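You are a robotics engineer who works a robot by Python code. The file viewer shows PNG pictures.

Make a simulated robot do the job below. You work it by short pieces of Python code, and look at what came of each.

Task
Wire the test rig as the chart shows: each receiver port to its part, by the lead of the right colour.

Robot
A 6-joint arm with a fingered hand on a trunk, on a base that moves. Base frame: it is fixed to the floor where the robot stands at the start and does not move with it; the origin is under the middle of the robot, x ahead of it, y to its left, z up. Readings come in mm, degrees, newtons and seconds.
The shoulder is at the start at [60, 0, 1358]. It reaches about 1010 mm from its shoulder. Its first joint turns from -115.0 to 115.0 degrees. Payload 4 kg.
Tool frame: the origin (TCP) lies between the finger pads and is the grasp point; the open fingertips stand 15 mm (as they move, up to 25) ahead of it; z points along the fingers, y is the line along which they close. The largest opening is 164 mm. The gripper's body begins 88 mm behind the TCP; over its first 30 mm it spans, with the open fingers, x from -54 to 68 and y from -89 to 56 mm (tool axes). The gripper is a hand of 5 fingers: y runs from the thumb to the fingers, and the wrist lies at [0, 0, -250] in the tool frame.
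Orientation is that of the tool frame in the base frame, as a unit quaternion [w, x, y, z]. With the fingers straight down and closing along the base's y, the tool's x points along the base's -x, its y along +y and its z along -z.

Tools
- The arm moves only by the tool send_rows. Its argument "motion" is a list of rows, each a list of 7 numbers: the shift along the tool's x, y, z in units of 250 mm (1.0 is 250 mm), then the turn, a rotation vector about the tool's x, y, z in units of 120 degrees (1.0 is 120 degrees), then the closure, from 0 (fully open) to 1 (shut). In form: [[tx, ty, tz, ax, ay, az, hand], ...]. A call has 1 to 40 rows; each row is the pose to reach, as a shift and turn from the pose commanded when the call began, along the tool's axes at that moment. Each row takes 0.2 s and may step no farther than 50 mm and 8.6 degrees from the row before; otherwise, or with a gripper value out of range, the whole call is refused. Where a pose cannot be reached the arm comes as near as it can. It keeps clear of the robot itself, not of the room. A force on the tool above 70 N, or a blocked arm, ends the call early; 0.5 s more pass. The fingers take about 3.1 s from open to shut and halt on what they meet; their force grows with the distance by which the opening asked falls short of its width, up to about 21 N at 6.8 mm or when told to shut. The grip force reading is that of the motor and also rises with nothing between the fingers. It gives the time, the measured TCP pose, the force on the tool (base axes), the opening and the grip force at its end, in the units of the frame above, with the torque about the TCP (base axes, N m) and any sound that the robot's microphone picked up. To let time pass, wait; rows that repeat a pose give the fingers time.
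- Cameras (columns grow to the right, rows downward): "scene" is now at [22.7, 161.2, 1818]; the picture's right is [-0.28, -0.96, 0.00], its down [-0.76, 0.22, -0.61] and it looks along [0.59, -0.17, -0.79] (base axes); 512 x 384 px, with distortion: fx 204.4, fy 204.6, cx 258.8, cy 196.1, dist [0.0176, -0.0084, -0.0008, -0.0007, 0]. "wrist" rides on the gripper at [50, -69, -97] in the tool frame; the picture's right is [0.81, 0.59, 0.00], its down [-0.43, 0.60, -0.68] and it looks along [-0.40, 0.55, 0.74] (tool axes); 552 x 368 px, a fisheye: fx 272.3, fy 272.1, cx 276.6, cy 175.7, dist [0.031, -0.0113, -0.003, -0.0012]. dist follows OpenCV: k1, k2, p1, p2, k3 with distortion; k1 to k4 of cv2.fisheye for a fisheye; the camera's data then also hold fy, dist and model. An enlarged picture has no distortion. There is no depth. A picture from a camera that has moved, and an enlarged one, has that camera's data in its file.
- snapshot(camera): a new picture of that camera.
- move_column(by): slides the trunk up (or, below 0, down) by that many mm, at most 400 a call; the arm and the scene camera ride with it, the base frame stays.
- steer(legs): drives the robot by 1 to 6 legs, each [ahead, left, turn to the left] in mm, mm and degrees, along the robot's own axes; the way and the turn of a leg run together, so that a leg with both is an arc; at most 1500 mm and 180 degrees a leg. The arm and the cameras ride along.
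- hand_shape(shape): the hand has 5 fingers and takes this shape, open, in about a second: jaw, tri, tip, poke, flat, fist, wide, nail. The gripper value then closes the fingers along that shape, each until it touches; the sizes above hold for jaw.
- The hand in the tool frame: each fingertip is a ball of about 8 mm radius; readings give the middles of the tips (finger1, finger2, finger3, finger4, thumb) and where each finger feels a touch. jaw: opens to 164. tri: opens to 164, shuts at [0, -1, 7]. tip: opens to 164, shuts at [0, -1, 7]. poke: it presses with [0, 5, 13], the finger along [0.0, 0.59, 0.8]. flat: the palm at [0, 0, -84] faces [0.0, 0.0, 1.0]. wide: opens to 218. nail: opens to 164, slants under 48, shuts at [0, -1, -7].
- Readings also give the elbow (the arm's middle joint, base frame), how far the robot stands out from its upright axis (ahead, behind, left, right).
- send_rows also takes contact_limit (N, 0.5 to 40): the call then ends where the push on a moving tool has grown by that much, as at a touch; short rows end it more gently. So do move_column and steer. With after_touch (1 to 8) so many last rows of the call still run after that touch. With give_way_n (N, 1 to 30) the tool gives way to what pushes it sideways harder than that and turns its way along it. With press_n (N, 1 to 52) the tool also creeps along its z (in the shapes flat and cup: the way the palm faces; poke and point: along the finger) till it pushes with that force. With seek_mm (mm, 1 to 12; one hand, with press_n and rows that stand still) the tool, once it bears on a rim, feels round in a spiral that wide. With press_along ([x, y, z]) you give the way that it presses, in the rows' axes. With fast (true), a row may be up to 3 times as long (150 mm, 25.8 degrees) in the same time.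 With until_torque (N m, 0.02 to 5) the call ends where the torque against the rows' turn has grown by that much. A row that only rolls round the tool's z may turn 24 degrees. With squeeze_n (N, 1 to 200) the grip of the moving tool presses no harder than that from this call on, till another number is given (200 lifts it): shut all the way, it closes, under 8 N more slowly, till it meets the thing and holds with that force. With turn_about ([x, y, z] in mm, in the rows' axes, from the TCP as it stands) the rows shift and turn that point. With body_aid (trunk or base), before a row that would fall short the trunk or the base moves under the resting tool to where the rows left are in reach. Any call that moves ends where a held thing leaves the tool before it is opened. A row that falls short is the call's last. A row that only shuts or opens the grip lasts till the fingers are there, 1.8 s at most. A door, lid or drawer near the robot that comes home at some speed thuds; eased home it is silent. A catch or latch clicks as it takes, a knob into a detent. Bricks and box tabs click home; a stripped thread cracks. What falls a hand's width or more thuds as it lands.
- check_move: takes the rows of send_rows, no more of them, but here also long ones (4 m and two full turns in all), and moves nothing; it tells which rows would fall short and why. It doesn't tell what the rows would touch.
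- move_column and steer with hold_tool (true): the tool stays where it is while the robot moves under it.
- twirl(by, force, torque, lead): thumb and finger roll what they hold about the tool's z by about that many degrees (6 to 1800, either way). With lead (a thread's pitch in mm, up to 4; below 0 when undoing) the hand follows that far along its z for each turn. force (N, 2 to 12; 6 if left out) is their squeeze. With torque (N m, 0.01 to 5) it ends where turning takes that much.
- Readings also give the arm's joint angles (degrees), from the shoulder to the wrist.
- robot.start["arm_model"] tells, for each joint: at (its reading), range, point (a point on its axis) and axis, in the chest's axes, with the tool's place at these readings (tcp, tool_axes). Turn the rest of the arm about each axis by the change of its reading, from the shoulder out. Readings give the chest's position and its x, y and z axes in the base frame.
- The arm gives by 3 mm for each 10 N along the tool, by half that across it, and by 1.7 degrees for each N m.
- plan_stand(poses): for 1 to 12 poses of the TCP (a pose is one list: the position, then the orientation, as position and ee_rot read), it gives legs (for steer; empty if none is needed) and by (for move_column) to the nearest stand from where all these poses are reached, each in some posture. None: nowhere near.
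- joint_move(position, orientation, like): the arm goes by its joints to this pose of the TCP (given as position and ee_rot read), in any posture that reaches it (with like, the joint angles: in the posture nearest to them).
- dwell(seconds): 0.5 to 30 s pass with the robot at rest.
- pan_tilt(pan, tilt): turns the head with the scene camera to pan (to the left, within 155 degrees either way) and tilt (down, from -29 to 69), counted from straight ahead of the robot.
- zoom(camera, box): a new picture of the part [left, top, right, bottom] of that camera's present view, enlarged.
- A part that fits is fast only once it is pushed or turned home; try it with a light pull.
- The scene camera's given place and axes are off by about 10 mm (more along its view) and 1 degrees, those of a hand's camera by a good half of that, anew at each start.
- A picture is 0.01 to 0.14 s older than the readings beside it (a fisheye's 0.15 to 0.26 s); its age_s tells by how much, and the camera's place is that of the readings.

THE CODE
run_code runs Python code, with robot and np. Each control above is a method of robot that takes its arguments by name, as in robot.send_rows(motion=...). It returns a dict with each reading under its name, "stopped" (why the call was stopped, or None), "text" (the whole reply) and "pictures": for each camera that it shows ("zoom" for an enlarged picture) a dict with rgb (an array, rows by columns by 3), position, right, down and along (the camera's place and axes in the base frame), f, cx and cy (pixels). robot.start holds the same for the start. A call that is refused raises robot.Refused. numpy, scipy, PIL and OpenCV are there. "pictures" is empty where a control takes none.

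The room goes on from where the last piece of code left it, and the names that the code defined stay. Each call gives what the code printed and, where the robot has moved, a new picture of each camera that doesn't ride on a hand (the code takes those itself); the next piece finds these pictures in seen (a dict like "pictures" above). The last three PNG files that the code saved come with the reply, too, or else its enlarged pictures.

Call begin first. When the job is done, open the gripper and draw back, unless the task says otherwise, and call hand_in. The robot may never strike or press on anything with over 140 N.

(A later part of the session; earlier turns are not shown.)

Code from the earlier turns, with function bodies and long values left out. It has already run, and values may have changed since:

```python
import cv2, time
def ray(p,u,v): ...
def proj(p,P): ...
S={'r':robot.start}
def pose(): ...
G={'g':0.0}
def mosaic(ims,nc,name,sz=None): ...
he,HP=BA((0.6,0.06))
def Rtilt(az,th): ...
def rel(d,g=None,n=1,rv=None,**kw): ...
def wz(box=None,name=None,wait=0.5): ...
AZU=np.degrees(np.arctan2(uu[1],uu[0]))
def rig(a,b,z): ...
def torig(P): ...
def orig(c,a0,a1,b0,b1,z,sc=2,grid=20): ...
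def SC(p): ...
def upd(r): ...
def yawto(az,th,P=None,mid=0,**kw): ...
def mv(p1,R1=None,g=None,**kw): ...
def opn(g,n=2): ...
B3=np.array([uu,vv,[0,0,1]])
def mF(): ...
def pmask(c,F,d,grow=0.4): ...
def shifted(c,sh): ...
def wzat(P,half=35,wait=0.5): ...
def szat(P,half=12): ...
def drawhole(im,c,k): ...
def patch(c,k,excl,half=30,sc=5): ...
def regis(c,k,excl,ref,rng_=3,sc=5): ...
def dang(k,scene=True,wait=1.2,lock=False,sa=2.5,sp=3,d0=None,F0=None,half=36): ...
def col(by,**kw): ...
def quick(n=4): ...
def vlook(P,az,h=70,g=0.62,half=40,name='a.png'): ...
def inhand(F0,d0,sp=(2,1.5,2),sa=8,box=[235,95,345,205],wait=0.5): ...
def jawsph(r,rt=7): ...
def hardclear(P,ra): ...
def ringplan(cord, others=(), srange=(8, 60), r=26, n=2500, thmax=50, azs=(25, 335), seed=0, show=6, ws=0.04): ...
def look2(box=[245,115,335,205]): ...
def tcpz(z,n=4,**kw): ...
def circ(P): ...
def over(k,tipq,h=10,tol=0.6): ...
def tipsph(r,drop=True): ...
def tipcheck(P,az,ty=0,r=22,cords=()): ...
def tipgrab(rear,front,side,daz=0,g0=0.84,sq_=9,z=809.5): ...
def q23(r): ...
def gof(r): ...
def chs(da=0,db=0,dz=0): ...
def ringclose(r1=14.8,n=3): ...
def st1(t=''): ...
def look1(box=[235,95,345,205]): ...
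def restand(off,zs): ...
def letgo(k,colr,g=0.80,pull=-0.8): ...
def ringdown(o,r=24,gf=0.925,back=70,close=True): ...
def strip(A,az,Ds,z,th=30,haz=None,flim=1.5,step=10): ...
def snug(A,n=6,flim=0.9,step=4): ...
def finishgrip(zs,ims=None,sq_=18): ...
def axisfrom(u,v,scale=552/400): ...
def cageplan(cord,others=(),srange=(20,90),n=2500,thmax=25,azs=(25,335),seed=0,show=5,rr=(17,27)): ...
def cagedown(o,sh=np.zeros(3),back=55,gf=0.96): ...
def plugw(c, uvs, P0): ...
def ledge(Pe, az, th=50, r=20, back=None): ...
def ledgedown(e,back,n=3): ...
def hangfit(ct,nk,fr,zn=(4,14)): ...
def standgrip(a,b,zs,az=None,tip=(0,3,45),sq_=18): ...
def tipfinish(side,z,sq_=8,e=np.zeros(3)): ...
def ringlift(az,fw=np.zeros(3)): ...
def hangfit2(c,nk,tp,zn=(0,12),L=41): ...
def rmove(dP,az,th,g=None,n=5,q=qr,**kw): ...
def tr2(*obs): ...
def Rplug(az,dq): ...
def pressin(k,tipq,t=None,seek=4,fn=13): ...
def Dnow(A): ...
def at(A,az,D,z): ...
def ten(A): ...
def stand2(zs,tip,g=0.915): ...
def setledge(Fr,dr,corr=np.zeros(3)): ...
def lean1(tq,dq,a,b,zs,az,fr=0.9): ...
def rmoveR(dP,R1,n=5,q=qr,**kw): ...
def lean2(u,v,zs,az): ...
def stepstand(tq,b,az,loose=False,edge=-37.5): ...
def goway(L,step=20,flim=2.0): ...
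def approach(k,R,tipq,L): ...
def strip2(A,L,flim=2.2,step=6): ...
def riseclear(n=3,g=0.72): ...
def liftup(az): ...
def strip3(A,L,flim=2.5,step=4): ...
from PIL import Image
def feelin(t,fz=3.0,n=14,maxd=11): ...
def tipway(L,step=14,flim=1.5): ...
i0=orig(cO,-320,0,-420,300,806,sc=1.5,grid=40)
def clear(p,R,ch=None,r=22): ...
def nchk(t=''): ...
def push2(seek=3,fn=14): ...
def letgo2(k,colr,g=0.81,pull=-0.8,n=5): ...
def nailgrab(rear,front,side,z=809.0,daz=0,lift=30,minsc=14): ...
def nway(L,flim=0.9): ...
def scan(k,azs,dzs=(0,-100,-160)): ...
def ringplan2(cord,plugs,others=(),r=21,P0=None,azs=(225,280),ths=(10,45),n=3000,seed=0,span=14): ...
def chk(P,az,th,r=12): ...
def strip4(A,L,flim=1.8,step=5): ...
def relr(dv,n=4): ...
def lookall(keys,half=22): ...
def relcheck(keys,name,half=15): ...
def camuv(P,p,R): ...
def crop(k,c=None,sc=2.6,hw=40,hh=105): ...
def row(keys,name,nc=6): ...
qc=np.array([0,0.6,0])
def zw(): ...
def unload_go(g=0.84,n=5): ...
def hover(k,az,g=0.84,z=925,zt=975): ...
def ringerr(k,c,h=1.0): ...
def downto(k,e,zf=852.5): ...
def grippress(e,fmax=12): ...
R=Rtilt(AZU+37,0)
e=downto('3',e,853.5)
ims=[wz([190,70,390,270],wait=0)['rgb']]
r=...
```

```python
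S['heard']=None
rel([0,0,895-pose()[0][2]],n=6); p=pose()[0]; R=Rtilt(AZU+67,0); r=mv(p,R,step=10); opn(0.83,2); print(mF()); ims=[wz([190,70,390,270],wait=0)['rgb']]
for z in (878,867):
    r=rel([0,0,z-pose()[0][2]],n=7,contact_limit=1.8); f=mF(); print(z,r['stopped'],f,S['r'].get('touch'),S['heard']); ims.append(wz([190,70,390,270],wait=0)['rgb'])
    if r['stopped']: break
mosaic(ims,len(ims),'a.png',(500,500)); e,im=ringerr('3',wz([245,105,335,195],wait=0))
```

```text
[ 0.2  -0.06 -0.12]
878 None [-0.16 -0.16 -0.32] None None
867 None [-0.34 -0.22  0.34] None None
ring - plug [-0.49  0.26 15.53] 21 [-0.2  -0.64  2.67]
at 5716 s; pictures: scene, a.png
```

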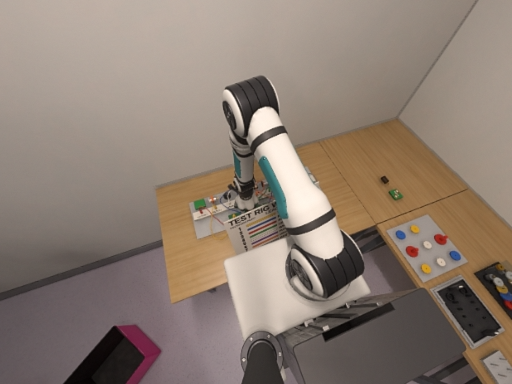

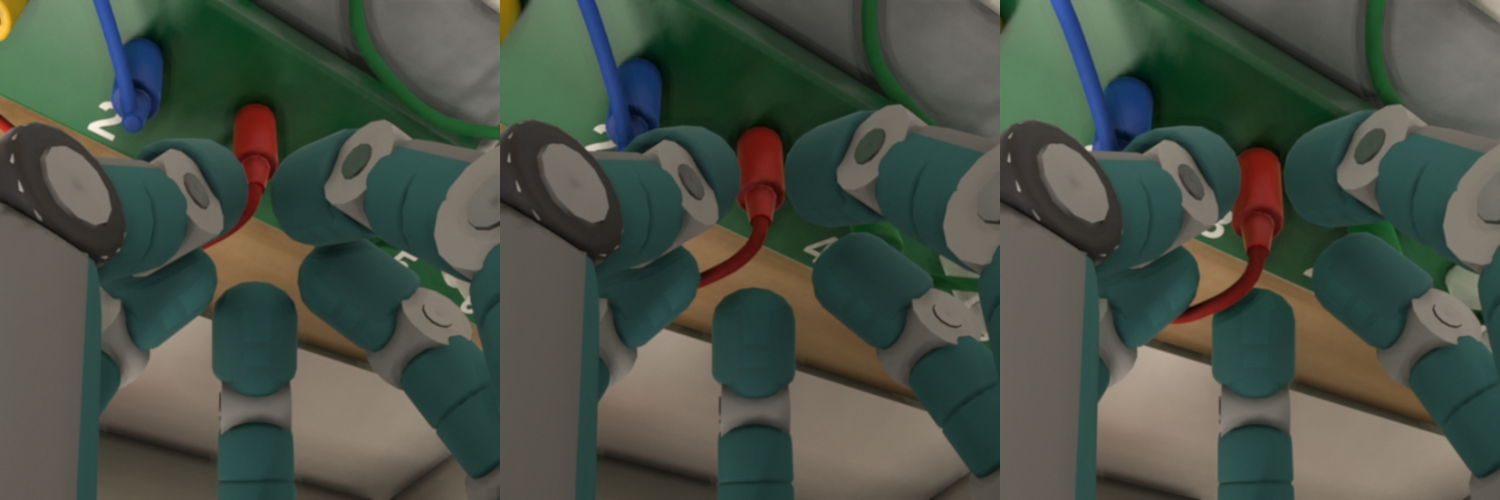

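```python
S['heard']=None; ims=[]
r=rel([0,0,861-pose()[0][2]],n=5,contact_limit=1.8); print(r['stopped'],mF(),S['r'].get('touch'))
G['g']=0.875; upd(robot.send_rows(motion=[[0,0,0,0,0,0,0.875]]*2,squeeze_n=3)); print(mF(),S['r'].get('touch')); ims.append(wz([210,70,370,230],wait=0)['rgb'])
r=rel([0,0,853.5-pose()[0][2]],n=6,contact_limit=1.8); print(r['stopped'],mF(),S['r'].get('touch'),S['heard'],torig(pose()[0])); ims.append(wz([210,70,370,230],wait=0)['rgb'])
e,im=ringerr('3',wz([245,115,335,205],wait=0),h=1.5); ims.append(im); mosaic(ims,3,'a.png',(500,500))
```

```text
None [ 0.2  -0.13  0.11] None
[0.   0.06 0.07] None
None [0.   0.33 0.11] None None [  0.22  77.66 853.5 ]
ring - plug [-0.31 -0.17  0.64] 20 [1.32 0.52 1.79]
at 5721 s; pictures: scene, a.png
```

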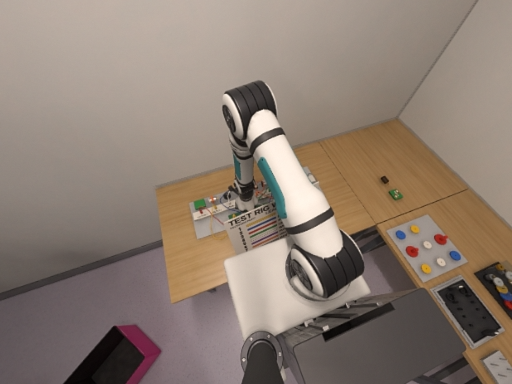

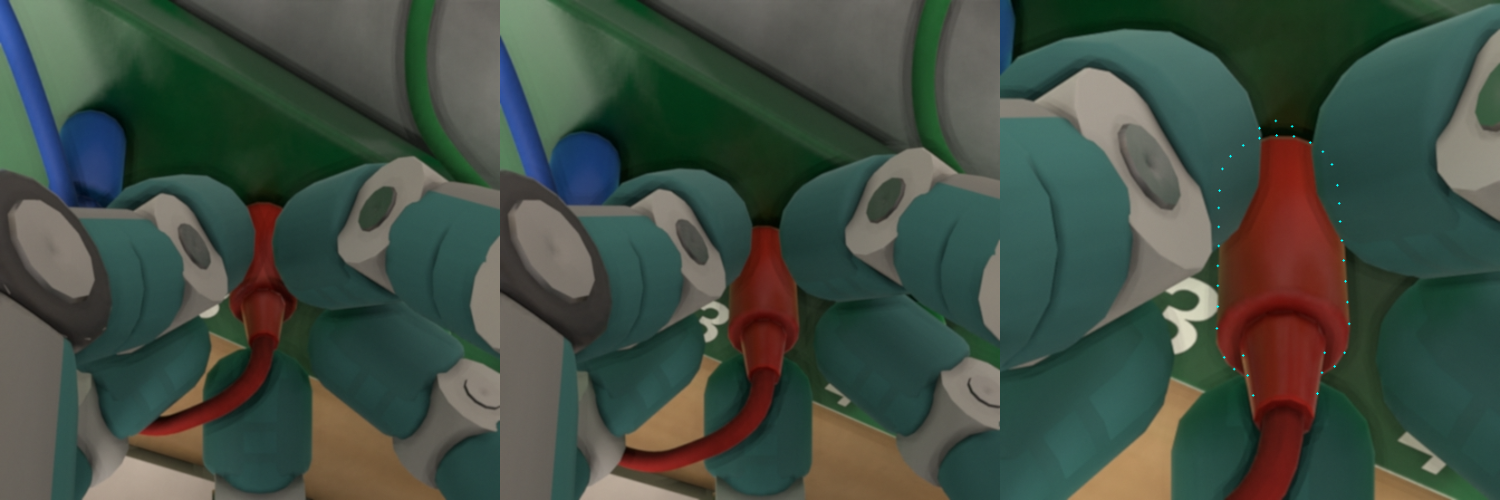

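```python
grippress(e,fmax=11.5)
```

```text
0.92 None 14.6 0.0 [[5.9, -2.5, 4.3], [5.5, 4.7, 6.2], [-4.2, 5.6, 5.8], [-6.7, -1.5, 5.4], [-0.3, -7.7, 4.4]] [[8.6, 11.0, 6.2], [0.0, -12.5, 6.6]]
[-0.11 -0.14 -0.49]
shut gap 13.3 ff 18.3 f2 [7.4 9.6 5.2] f3 [-7.3  8.7  4.2]
[[5.4, -1.8, 3.7], [3.8, 5.0, 4.3], [-3.5, 6.0, 3.9], [-6.2, -2.5, 4.6], [0.0, -6.6, 5.4]] [-0.7  -1.28  0.8 ]
[ 0.4  -0.79 -0.02] None
[(np.float64(0.7), [-1.2, -2.0, -0.2]), (np.float64(0.9), [-2.1, -0.9, 2.2]), (np.float64(1.0), [-0.8, -1.2, 4.9]), (np.float64(0.2), [-0.3, -0.3, 5.1]), (np.float64(0.6), [-0.5, 0.6, 7.4]), (np.float64(1.6), [-0.4, -0.5, 6.8]), (np.float64(1.7), [-0.8, -1.3, 8.5]), (np.float64(1.8), [0.1, -2.7, 10.8]), (np.float64(1.9), [-0.8, -0.7, 11.1]), (np.float64(2.1), [-1.6, -1.3, 13.8])] None
 None 13.3 18.4 [[6.1, -1.8, 4.4], [4.3, 4.2, 5.0], [-4.1, 4.5, 3.3], [-4.8, -1.9, 3.4], [0.8, -4.9, 4.6]] [[7.4, 9.6, 5.2], [0.4, -9.9, 5.1]]
at 5734 s; pictures: scene, b.png
```

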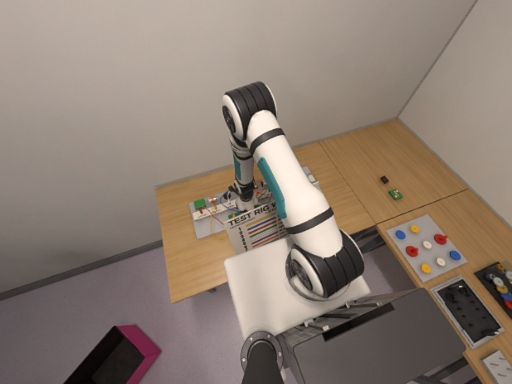

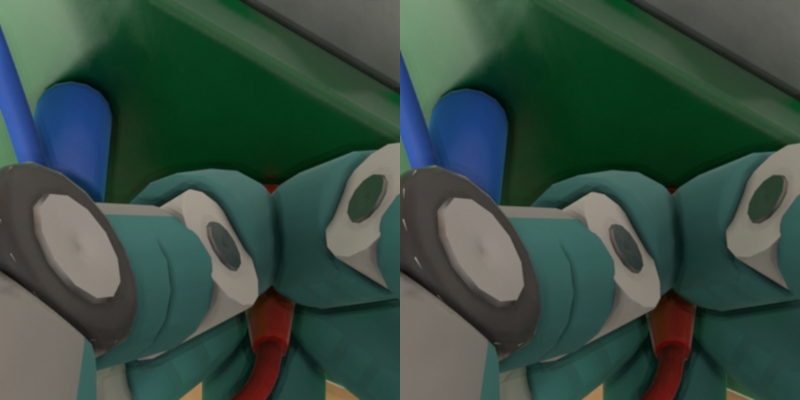

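```python
def unload_port(n=5):
    S['heard']=None
    for i in range(14):
        f=mF()
        if f[2]<3.0: break
        lat=np.clip(f[:2]*0.12,-0.4,0.4) if np.linalg.norm(f[:2])>1.2 else np.zeros(2)
        rel(B3.T@np.r_[lat,0.9 if f[2]>6 else 0.4],n=2)
    print('unloaded',f,pose()[0][2]); opn(0.875,3); print('open',mF(),S['r'].get('touch'),S['heard'])
    r=rel([0,0,9],n=4,contact_limit=1.6); print(r['stopped'],mF()); opn(0.82,2); print('open2',mF(),S['r'].get('touch')); ims=[wz([210,70,370,230],wait=0)['rgb']]
    for i in range(n):
        r=rel([0,0,15],n=4,contact_limit=1.6); f=mF(); print(r['stopped'],f,S['r'].get('touch'),S['heard'])
        if i in (1,n-1) or r['stopped']: ims.append(wz([190,50,410,270],wait=0)['rgb'])
        if r['stopped'] or S['heard'] or f[2]<-1.3: break
    mosaic(ims[:3],len(ims[:3]),'a.png',(480,480))
unload_port()
```

```text
unloaded [-0.36 -1.11  2.74] 851.0
open [ 0.04 -0.31  1.64] [None, [15.7, 33.5, -8.3], None, None, None] None
None [ 0.25  0.01 -0.02]
open2 [ 0.21 -0.18 -0.01] None
None [-0.13 -0.13  0.03] None None
None [ 0.06 -0.24  0.12] None None
None [ 0.25  0.13 -0.12] None None
None [-0.03 -0.28 -0.23] None None
None [0.11 0.08 0.03] None None
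at 5753 s; pictures: scene, a.png
```

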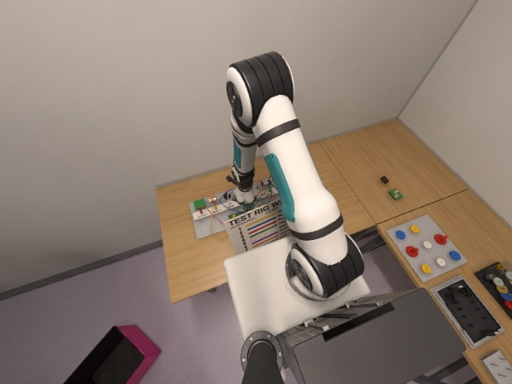

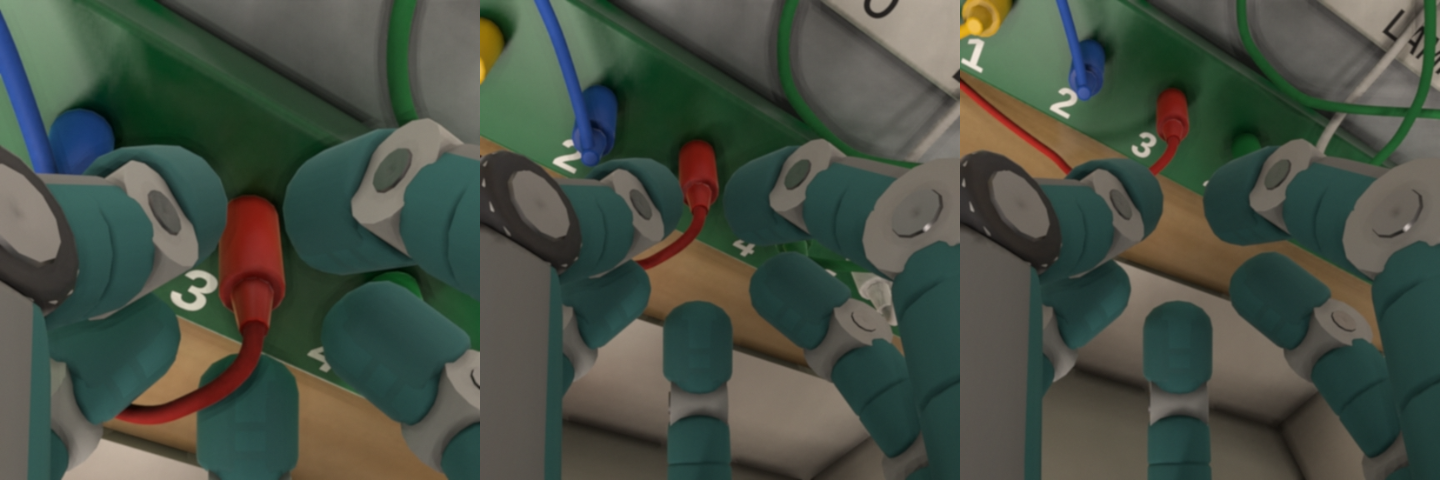

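```python
e=hover('6',74,g=0.83,z=930)
```

```text
[{'q': array([  7.,  39., 124.,   0.,  17.,  99.]), 'm': 23.0, 'chart': 52.0, 'wall': 264.0, 'table': 160.0}, {'q': array([  7.,  60., 114.,   0.,   6.,  99.]), 'm': 33.1, 'chart': 58.0, 'wall': 264.0, 'table': 33.0}]
None [-0.15 -0.05  0.15]
None [ 0.29  0.4  -0.26] None
ring - plug [-0.54 -0.55 76.08] 27 [0.55 0.78 2.19]
at 5761 s; pictures: scene, a.png
```

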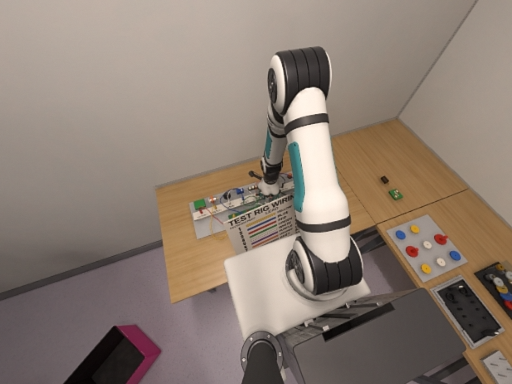

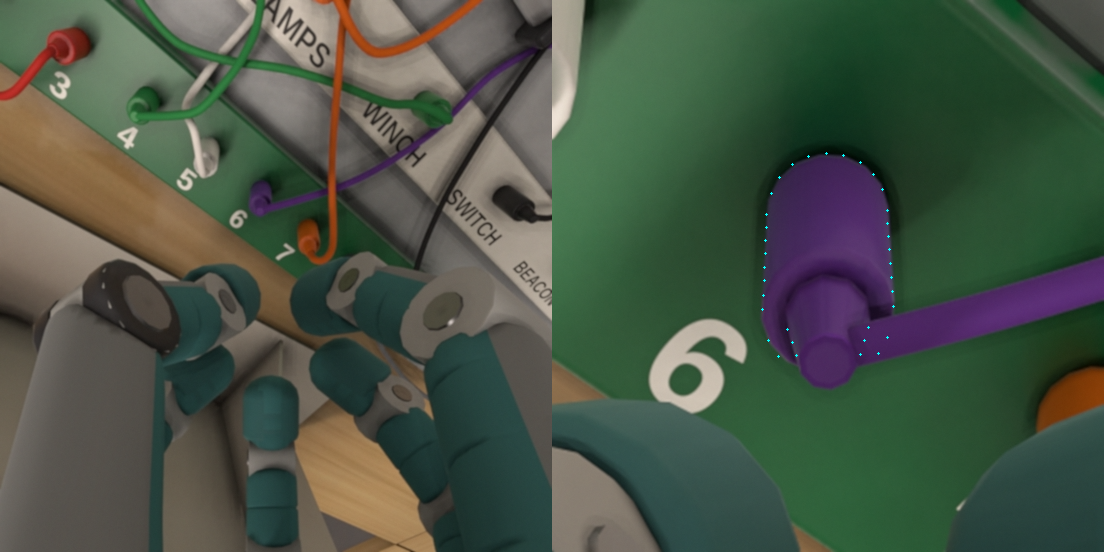

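```python
S['heard']=None
R=Rtilt(AZU+70,0); p=pose()[0]+B3.T@np.r_[-e[:2],0]; r=mv(p,R,step=10); opn(0.855,2); ims=[]
for z in (900,885,873,862):
    r=rel([0,0,z-pose()[0][2]],n=7,contact_limit=1.8); f=mF(); print(z,r['stopped'],f,S['r'].get('touch'),S['heard'])
    if z<890 or r['stopped']: ims.append(wz([190,50,430,290],wait=0)['rgb'])
    if r['stopped'] or np.linalg.norm(f)>1.8: break
mosaic(ims,len(ims),'a.png',(500,500)); e,im=ringerr('6',wz([245,105,335,195],wait=0),h=1.5)
```

```text
900 None [-0.02  0.13  0.19] None None
885 None [0.15 0.34 0.25] None None
873 None [-0.08 -0.21  0.33] None None
862 None [ 0.24 -0.    0.56] None None
ring - plug [ 0.42 -0.95  9.09] 21 [ 1.13 -0.4   1.69]
at 5772 s; pictures: scene, a.png
```

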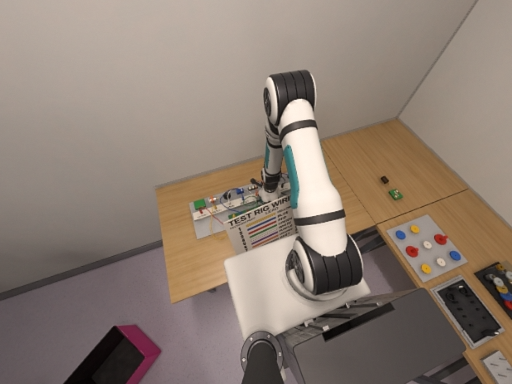

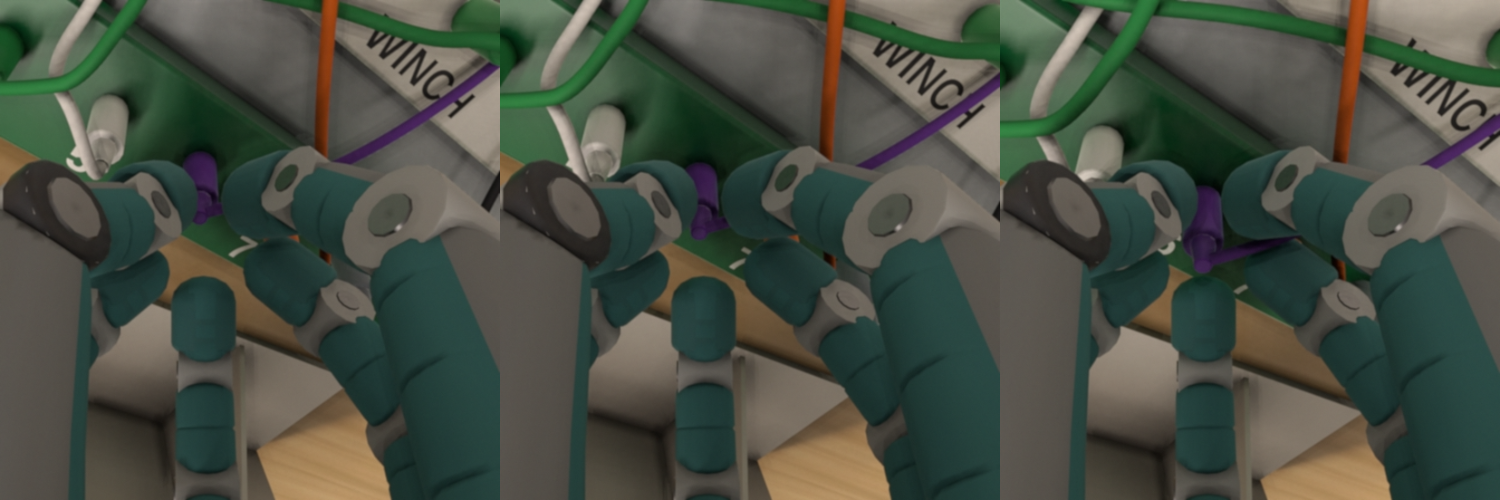

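```python
S['heard']=None; ims=[]
r=rel(B3.T@np.r_[-e[:2],858-pose()[0][2]],n=5,contact_limit=2.2); print(r['stopped'],mF(),S['r'].get('touch'))
G['g']=0.885; upd(robot.send_rows(motion=[[0,0,0,0,0,0,0.885]]*2,squeeze_n=3)); print(mF(),S['r'].get('touch')); ims.append(wz([210,70,370,230],wait=0)['rgb'])
r=rel([0,0,853.8-pose()[0][2]],n=6,contact_limit=2.2); print(r['stopped'],mF(),S['r'].get('touch'),S['heard'],torig(pose()[0])); ims.append(wz([210,70,370,230],wait=0)['rgb'])
e,im=ringerr('6',wz([245,115,335,205],wait=0),h=1.5); ims.append(im); mosaic(ims,3,'a.png',(500,500))
```

```text
None [0.12 0.25 1.21] None
[ 0.02 -0.01  0.18] None
None [-0.03  0.06  0.56] None None [  1.69 -37.13 855.4 ]
ring - plug [ 1.58 -0.26  2.37] 12 [0.59 0.66 1.68]
at 5777 s; pictures: scene, a.png
```

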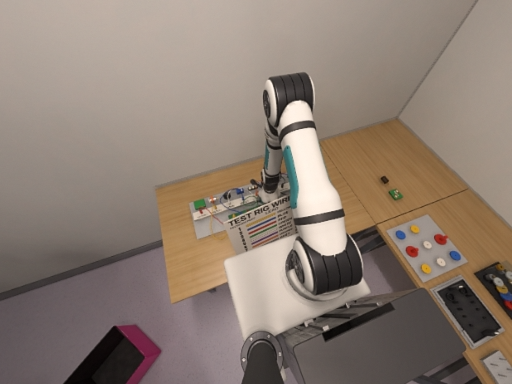

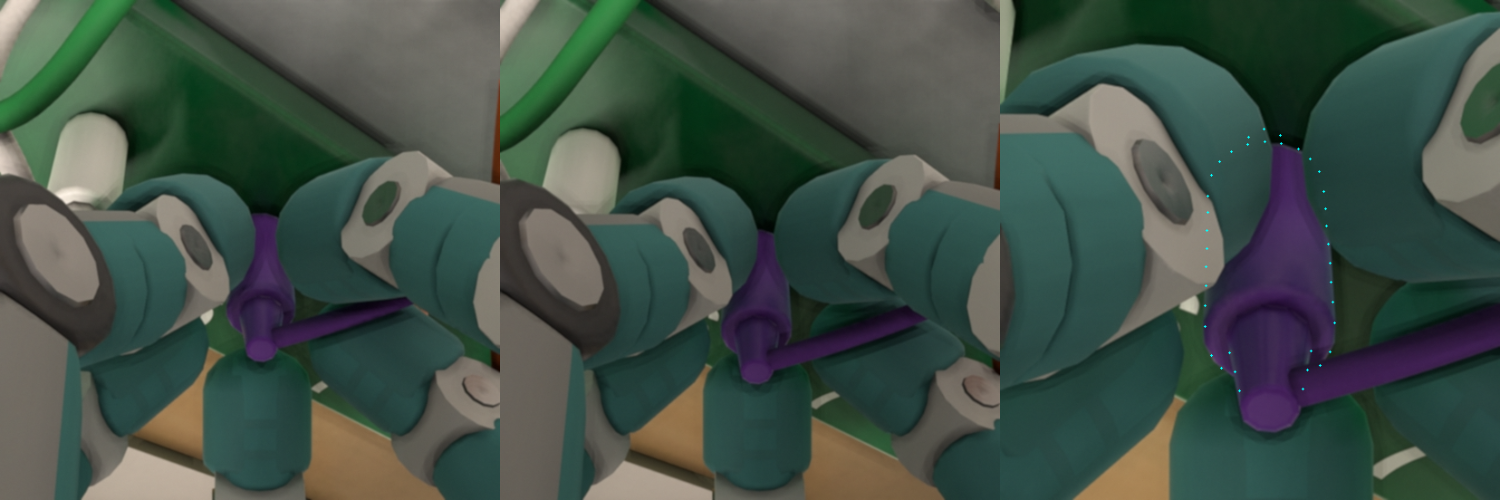

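```python
r=rel(B3.T@np.r_[-1.2,0.3,-1.5],n=3); print(mF(),S['r'].get('touch'),pose()[0][2])
grippress(np.zeros(3),fmax=11.5)
```

```text
[0.89 0.33 0.52] None 852.4
0.92 None 12.3 0.2 None [[8.9, 11.7, 7.8], [-0.6, -14.2, 6.8]]
[ 0.18 -0.05  0.3 ]
shut gap 6.5 ff 18.1 f2 [6.9 8.6 6.8] f3 [-6.5  8.8  7.1]
[[6.6, -2.2, 5.8], [4.7, 5.6, 7.7], [-3.8, 5.5, 6.9], [-4.8, -2.4, 7.2], [0.3, -6.1, 5.8]] [-1.11 -1.29  0.1 ]
[-0.33 -0.77  0.22] None
[(np.float64(-0.1), [-1.1, -2.4, 0.1]), (np.float64(0.2), [-0.7, -2.9, 1.6]), (np.float64(0.2), [-1.4, -3.3, 2.0]), (np.float64(0.3), [-0.1, -0.4, 2.5]), (np.float64(-1.2), [-0.3, -1.4, 5.1]), (np.float64(-0.7), [-0.3, -0.9, 6.8]), (np.float64(0.7), [-0.3, -1.9, 8.0]), (np.float64(0.7), [0.2, -0.7, 8.4]), (np.float64(0.9), [-0.3, -2.1, 11.3]), (np.float64(1.2), [-0.6, -1.1, 13.6])] None
 None 7.8 17.9 [[6.3, -1.3, 5.6], [3.6, 5.8, 7.4], [-3.6, 5.5, 6.1], [-5.0, -1.3, 6.2], [-0.3, -5.2, 6.2]] [[7.0, 9.4, 6.3], [0.3, -9.9, 5.2]]
at 5792 s; pictures: scene, b.png
```

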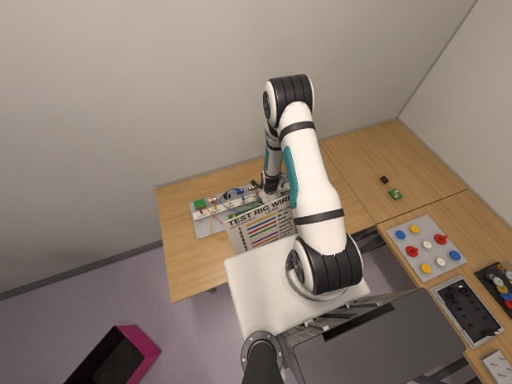

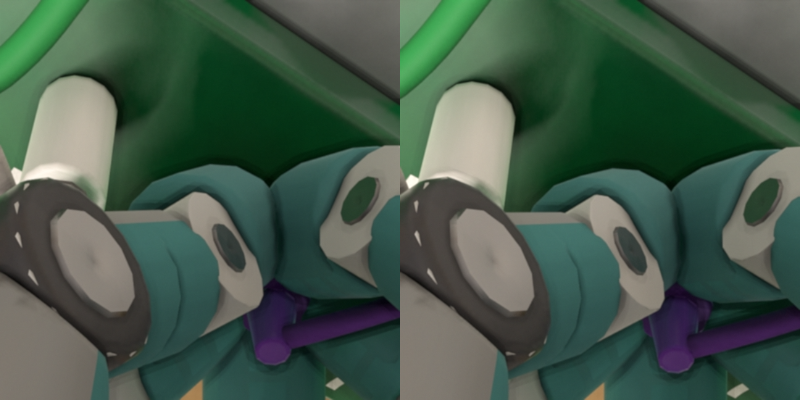

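```python
unload_port()
```

```text
unloaded [ 0.18 -2.47  2.99] 850.0
open [-0.03 -0.22  1.06] None None
None [-0.08 -0.07  0.11]
open2 [-0.35  0.34 -0.19] None
None [-0.04 -0.51  0.39] None None
None [-0.08  0.12 -0.23] None None
None [0.39 0.01 0.09] None None
None [-0.23  0.29  0.02] None None
None [ 0.06  0.11 -0.26] None None
at 5810 s; pictures: scene, a.png
```

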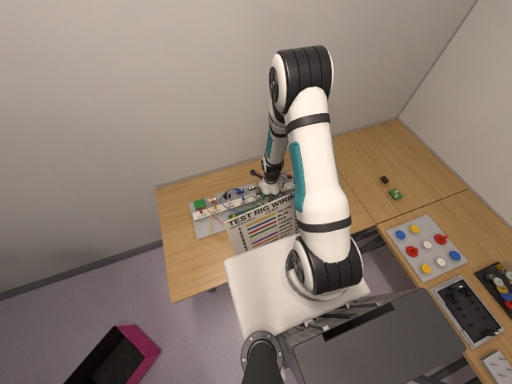

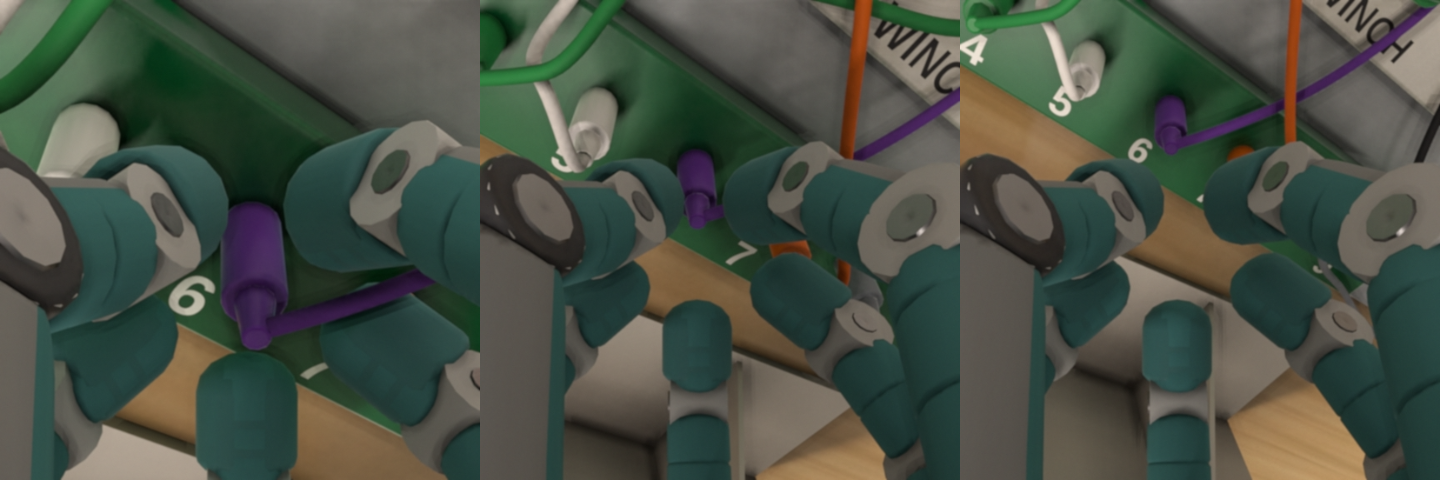

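```python
S['heard']=None
r=mv(rig(40,-45,1000),step=12); print(r['stopped'],mF())
r=mv(rig(100,-150,1060),Rtilt(AZU+120,0),g=0.35,step=25); print(r['stopped'],mF())
r=mv(rig(120,-440,1060),Rtilt(AZU+180,0),step=30); print(r['stopped'],mF())
r=yawto(300,0,rig(140,-455,1040)); print(r['stopped'],mF())
r=mv(rig(150,-455,890),Rtilt(AZU+305,0),step=15); print(r['stopped'],mF(),S['heard'])
row(['9','8','7','6','5','4','3','2','1','FAN','BEACON','SWITCH'],'a.png')
r=mv(rig(-25,-470,875),Rtilt(AZU+268,0),step=15); print(r['stopped'],mF(),S['heard'])
row(['BEACON','SWITCH','WINCH','LAMPS','SERVO','HORN'],'b.png')
```

```text
None [ 0.28 -0.16  0.14]
None [ 0.11 -0.17 -0.16]
None [ 0.48 -0.03  0.11]
None [-0.13  0.16 -0.26]
None [-0.15  0.03 -0.4 ] None
None [0.24 0.18 0.26] None
at 5831 s; pictures: scene, a.png, b.png
```

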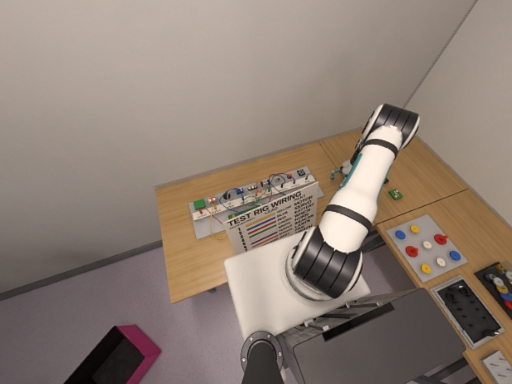

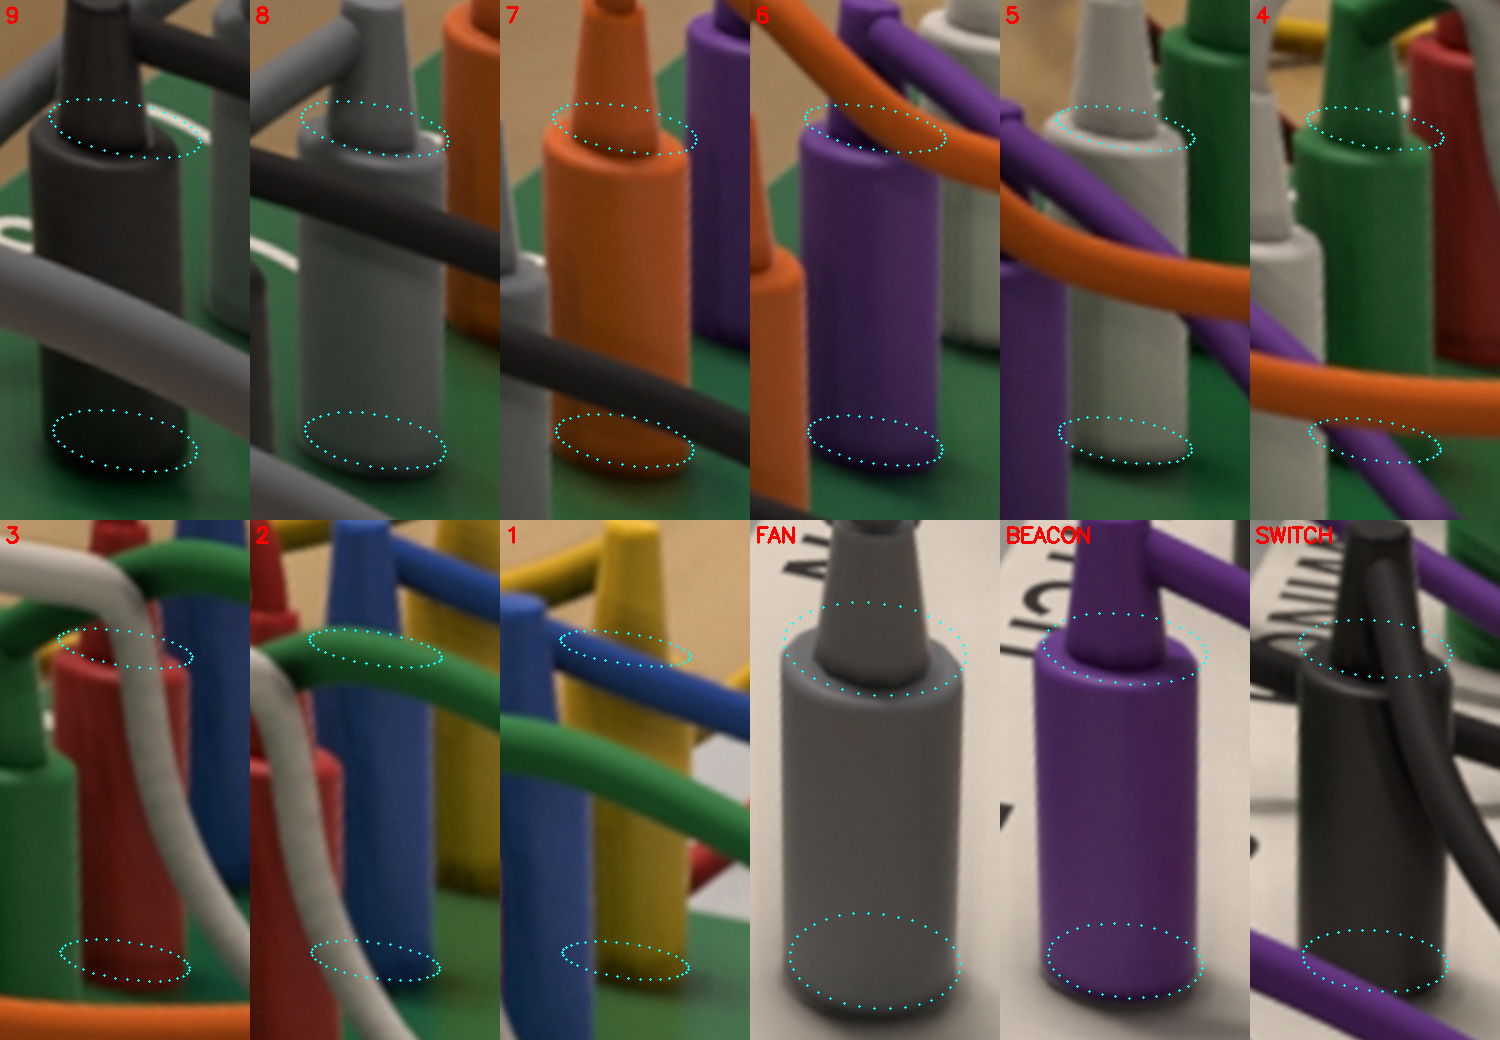

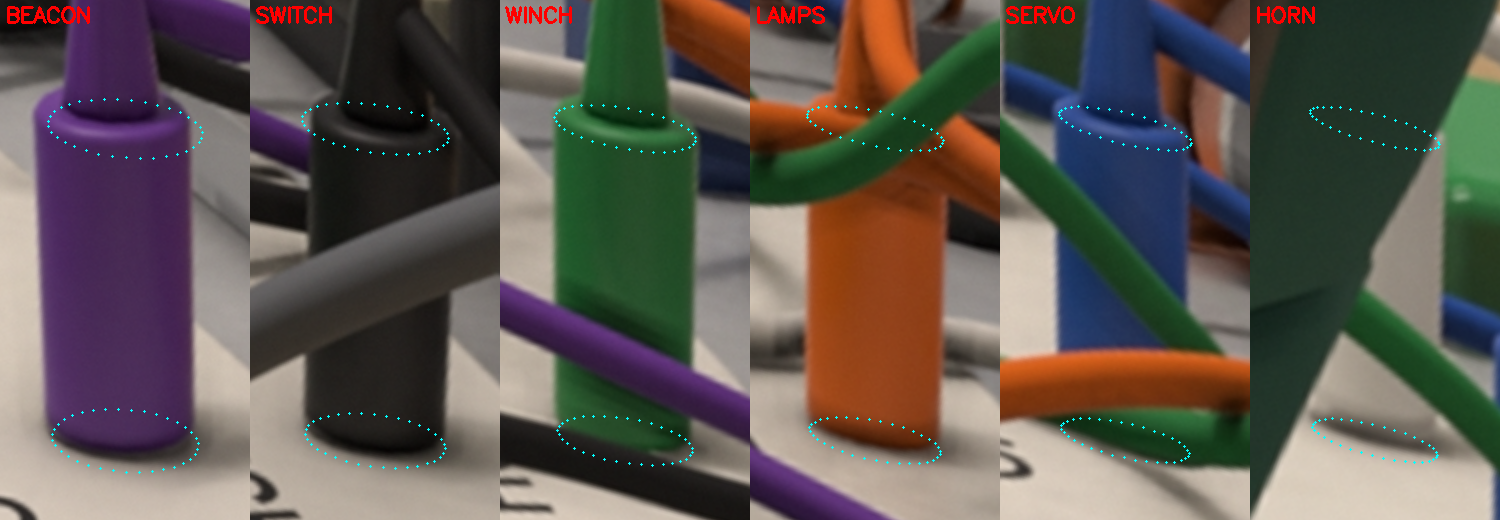

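```python
S['heard']=None
r=mv(rig(-25,-480,1080),step=20); print(r['stopped'],mF())
r=mv(rig(-90,-560,1120),Rtilt(AZU+262,0),g=0.0,step=20); opn(0.0,4); print(r['stopped'],mF(),S['heard'],S['r']['finger_gap'])
z=robot.zoom(camera='scene',box=[215,180,335,270])['pictures']['zoom']; Image.fromarray(z['rgb']).resize((1024,768),Image.BICUBIC).save('a.png')
z=robot.zoom(camera='scene',box=[180,150,330,262])['pictures']['zoom']; Image.fromarray(z['rgb']).resize((1024,768),Image.BICUBIC).save('b.png')
print(type(i0),getattr(i0,'shape',None)); Image.fromarray(i0).save('c.png')
```

```text
None [ 0.16  0.31 -0.18]
None [ 0.19 -0.41  0.22] None 163.1
<class 'numpy.ndarray'> (480, 1080, 3)
at 5837 s; pictures: scene, a.png, b.png, c.png
```

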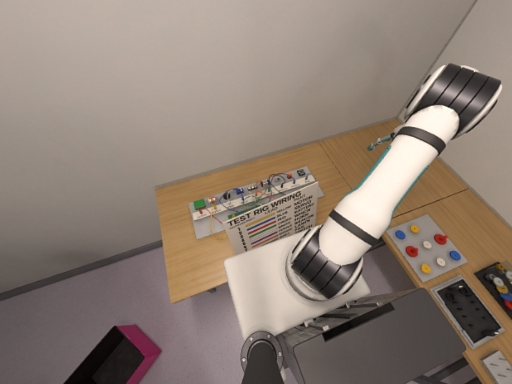

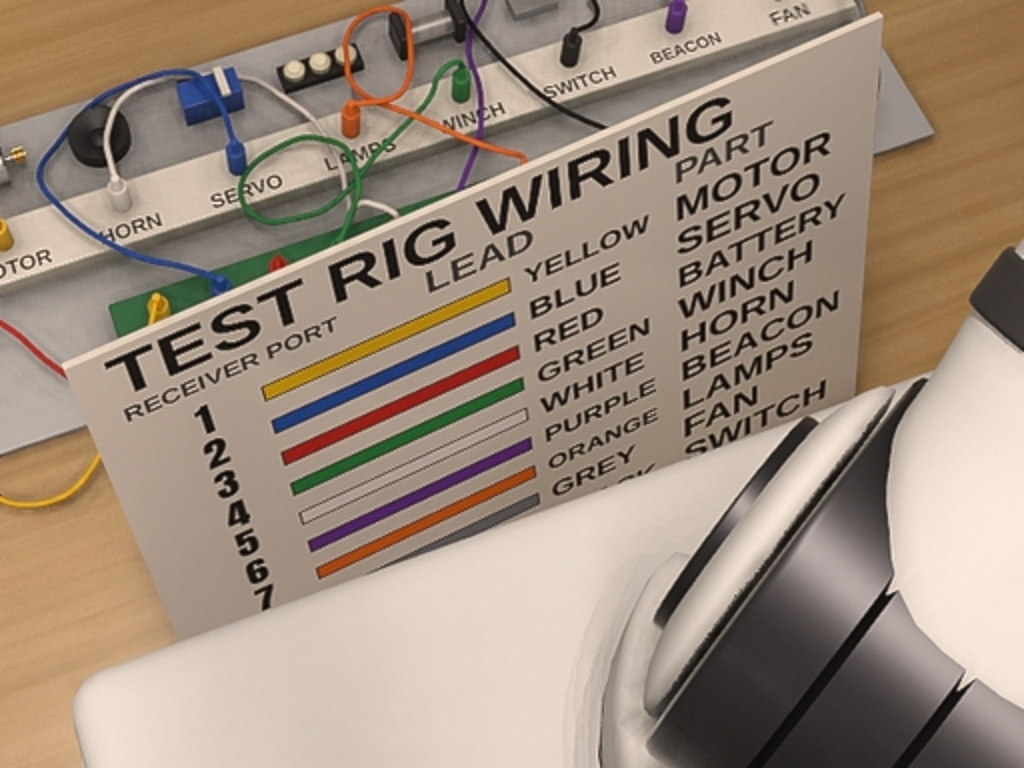

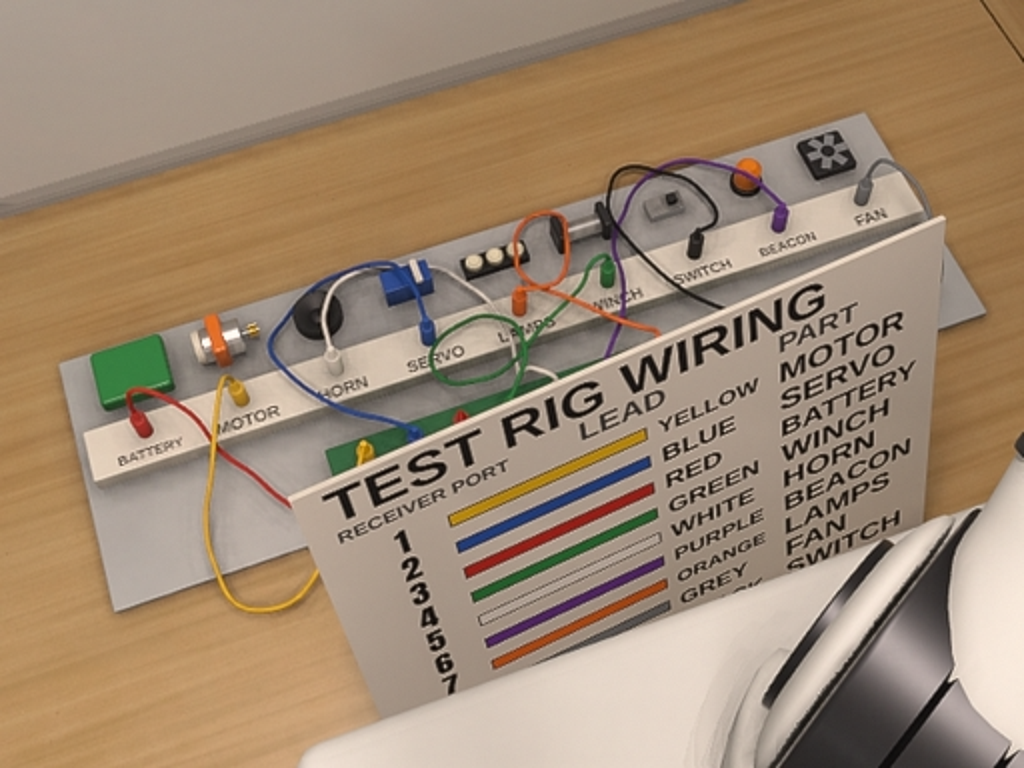

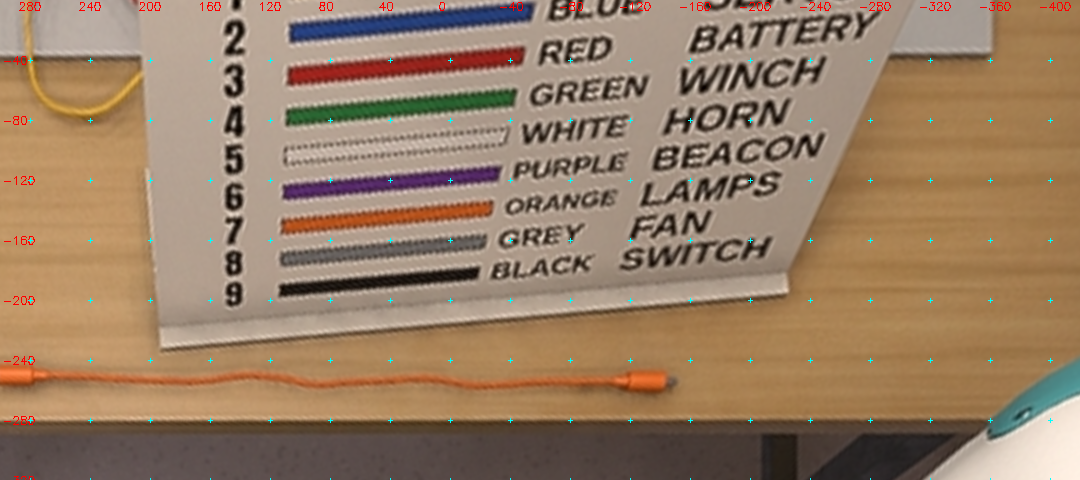

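```python
cz=SC(z); hh,ww=z['rgb'].shape[:2]
for u,v in [(290,497),(943,217)]:
    o,r_=ray(cz,u*ww/1024,v*hh/768); print('chart top corner',torig(o+r_*(1094-o[2])/r_[2]).round())
for u,v,zz in [(116,609,808),(985,313,808)]:
    o,r_=ray(cz,u*ww/1024,v*hh/768); print('plate corner',torig(o+r_*(zz-o[2])/r_[2]).round())
S['heard']=None; upd(robot.dwell(seconds=5)); print(S['heard'],mF(),torig(pose()[0]),S['r']['finger_gap'])
z0_=robot.start['pictures']['scene']; Image.fromarray(z0_['rgb']).resize((1024,768),Image.BICUBIC).save('a.png')
c=robot.snapshot(camera='wrist')['pictures']['wrist']; Image.fromarray(c['rgb']).resize((1104,736)).save('c.png')
```

```text
chart top corner [-131.  203. 1094.]
chart top corner [ -92. -212. 1094.]
plate corner [-38. 356. 808.]
plate corner [ -39. -357.  808.]
None [0.09 0.01 0.08] [ -92.02 -557.92 1121.2 ] 163.1
at 5842 s; pictures: scene, a.png, c.png
```

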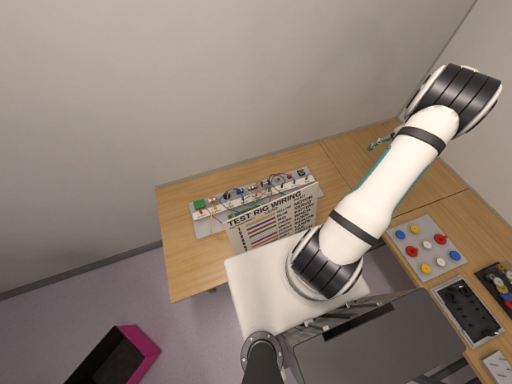

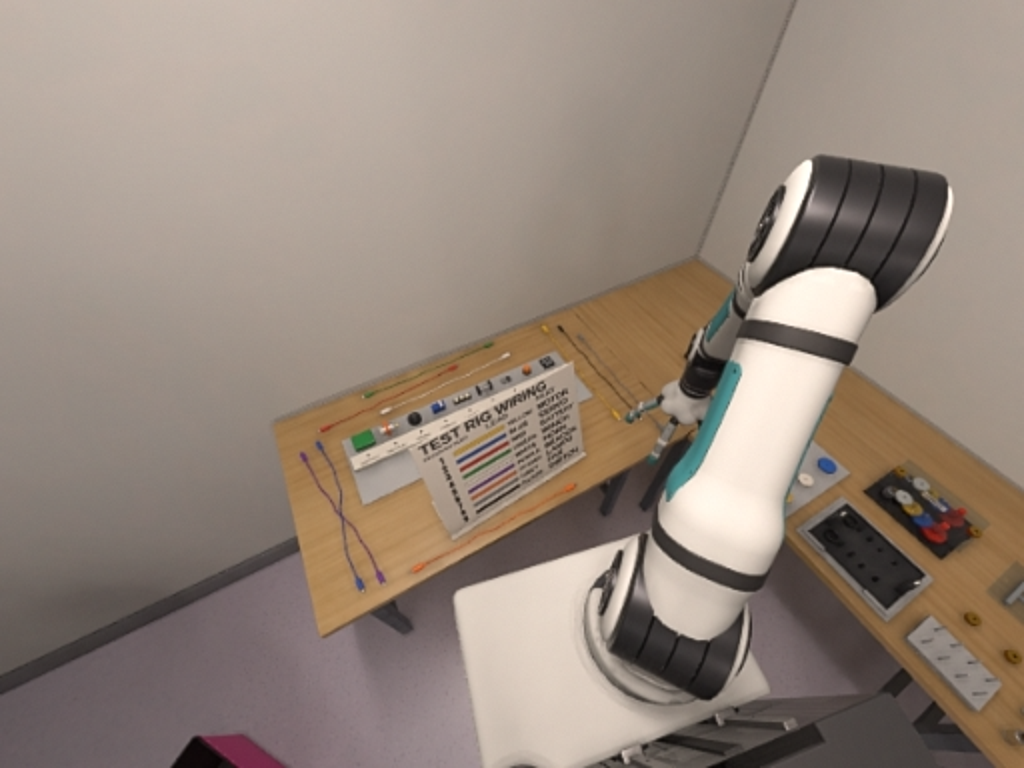

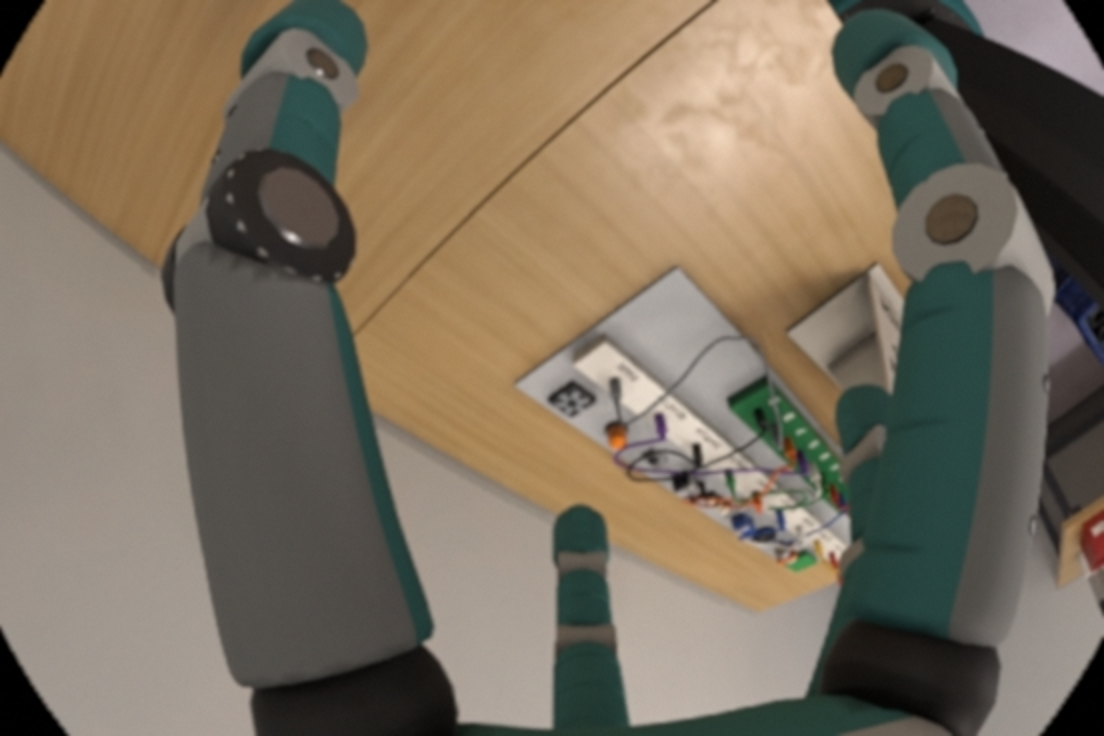

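```python
c0=SC(robot.start['pictures']['scene'])
for u,v in [(408/2,450/2),(573/2,362/2)]:
    o,r_=ray(c0,u,v); print('start top corner',torig(o+r_*(1094-o[2])/r_[2]).round())
import glob,os
fs=sorted(glob.glob('*zoom*.png')+glob.glob('/**/0*_zoom.png'),key=os.path.getmtime); print(len(fs),fs[:12],os.getcwd())
PS=rig(145,-152,822); found=[]
def walk(n,x,d=0):
    if isinstance(x,dict) and 'rgb' in x and 'position' in x: found.append((n,x))
    elif d<2 and isinstance(x,dict):
        for k_,v_ in list(x.items())[:40]: walk(f'{n}.{k_}',v_,d+1)
    elif d<2 and isinstance(x,(list,tuple)):
        for k_,v_ in enumerate(x[:40]): walk(f'{n}[{k_}]',v_,d+1)
for n,x in list(globals().items()):
    if n not in ('found','VW') and not n.startswith('__'): walk(n,x)
good=[]
for n,x in found:
    try:
        uv=proj(x,PS); hh,ww=x['rgb'].shape[:2]; dep=(PS-np.array(x['position']))@np.array(x['along'])
        if dep>0 and 10<uv[0]<ww-10 and 10<uv[1]<hh-10 and x['f']/dep>0.6: good.append((n,x))
    except Exception: pass
print([n for n,_ in good])
ims=[]
for n,x in good[:11]+[('now',cz)]:
    im=orig(x,105,185,-200,-104,822,sc=3,grid=200); cv2.putText(im,n,(4,230),0,0.6,(255,0,0),2); ims.append(im)
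while len(ims)%4: ims.append(np.zeros_like(ims[0]))
mosaic(ims,4,'a.png')
```

```text
start top corner [-130.  205. 1094.]
start top corner [ -93. -214. 1094.]
0 [] /workdir/runs/start0
['z3', 'zs', 'wa', 'w2', 'CV[0]', 'CV[1]', 'CV[3]', 'CV[4]', 'CV[5]', 'CV[6]', 'CV[7]', 'CV[8]', 'CV[9]', 'CV[11]', 'CV[12]', 'CV[15]', 'CV[16]', 'zS', 'cw', 'c1f']
at 5842 s; pictures: a.png
```

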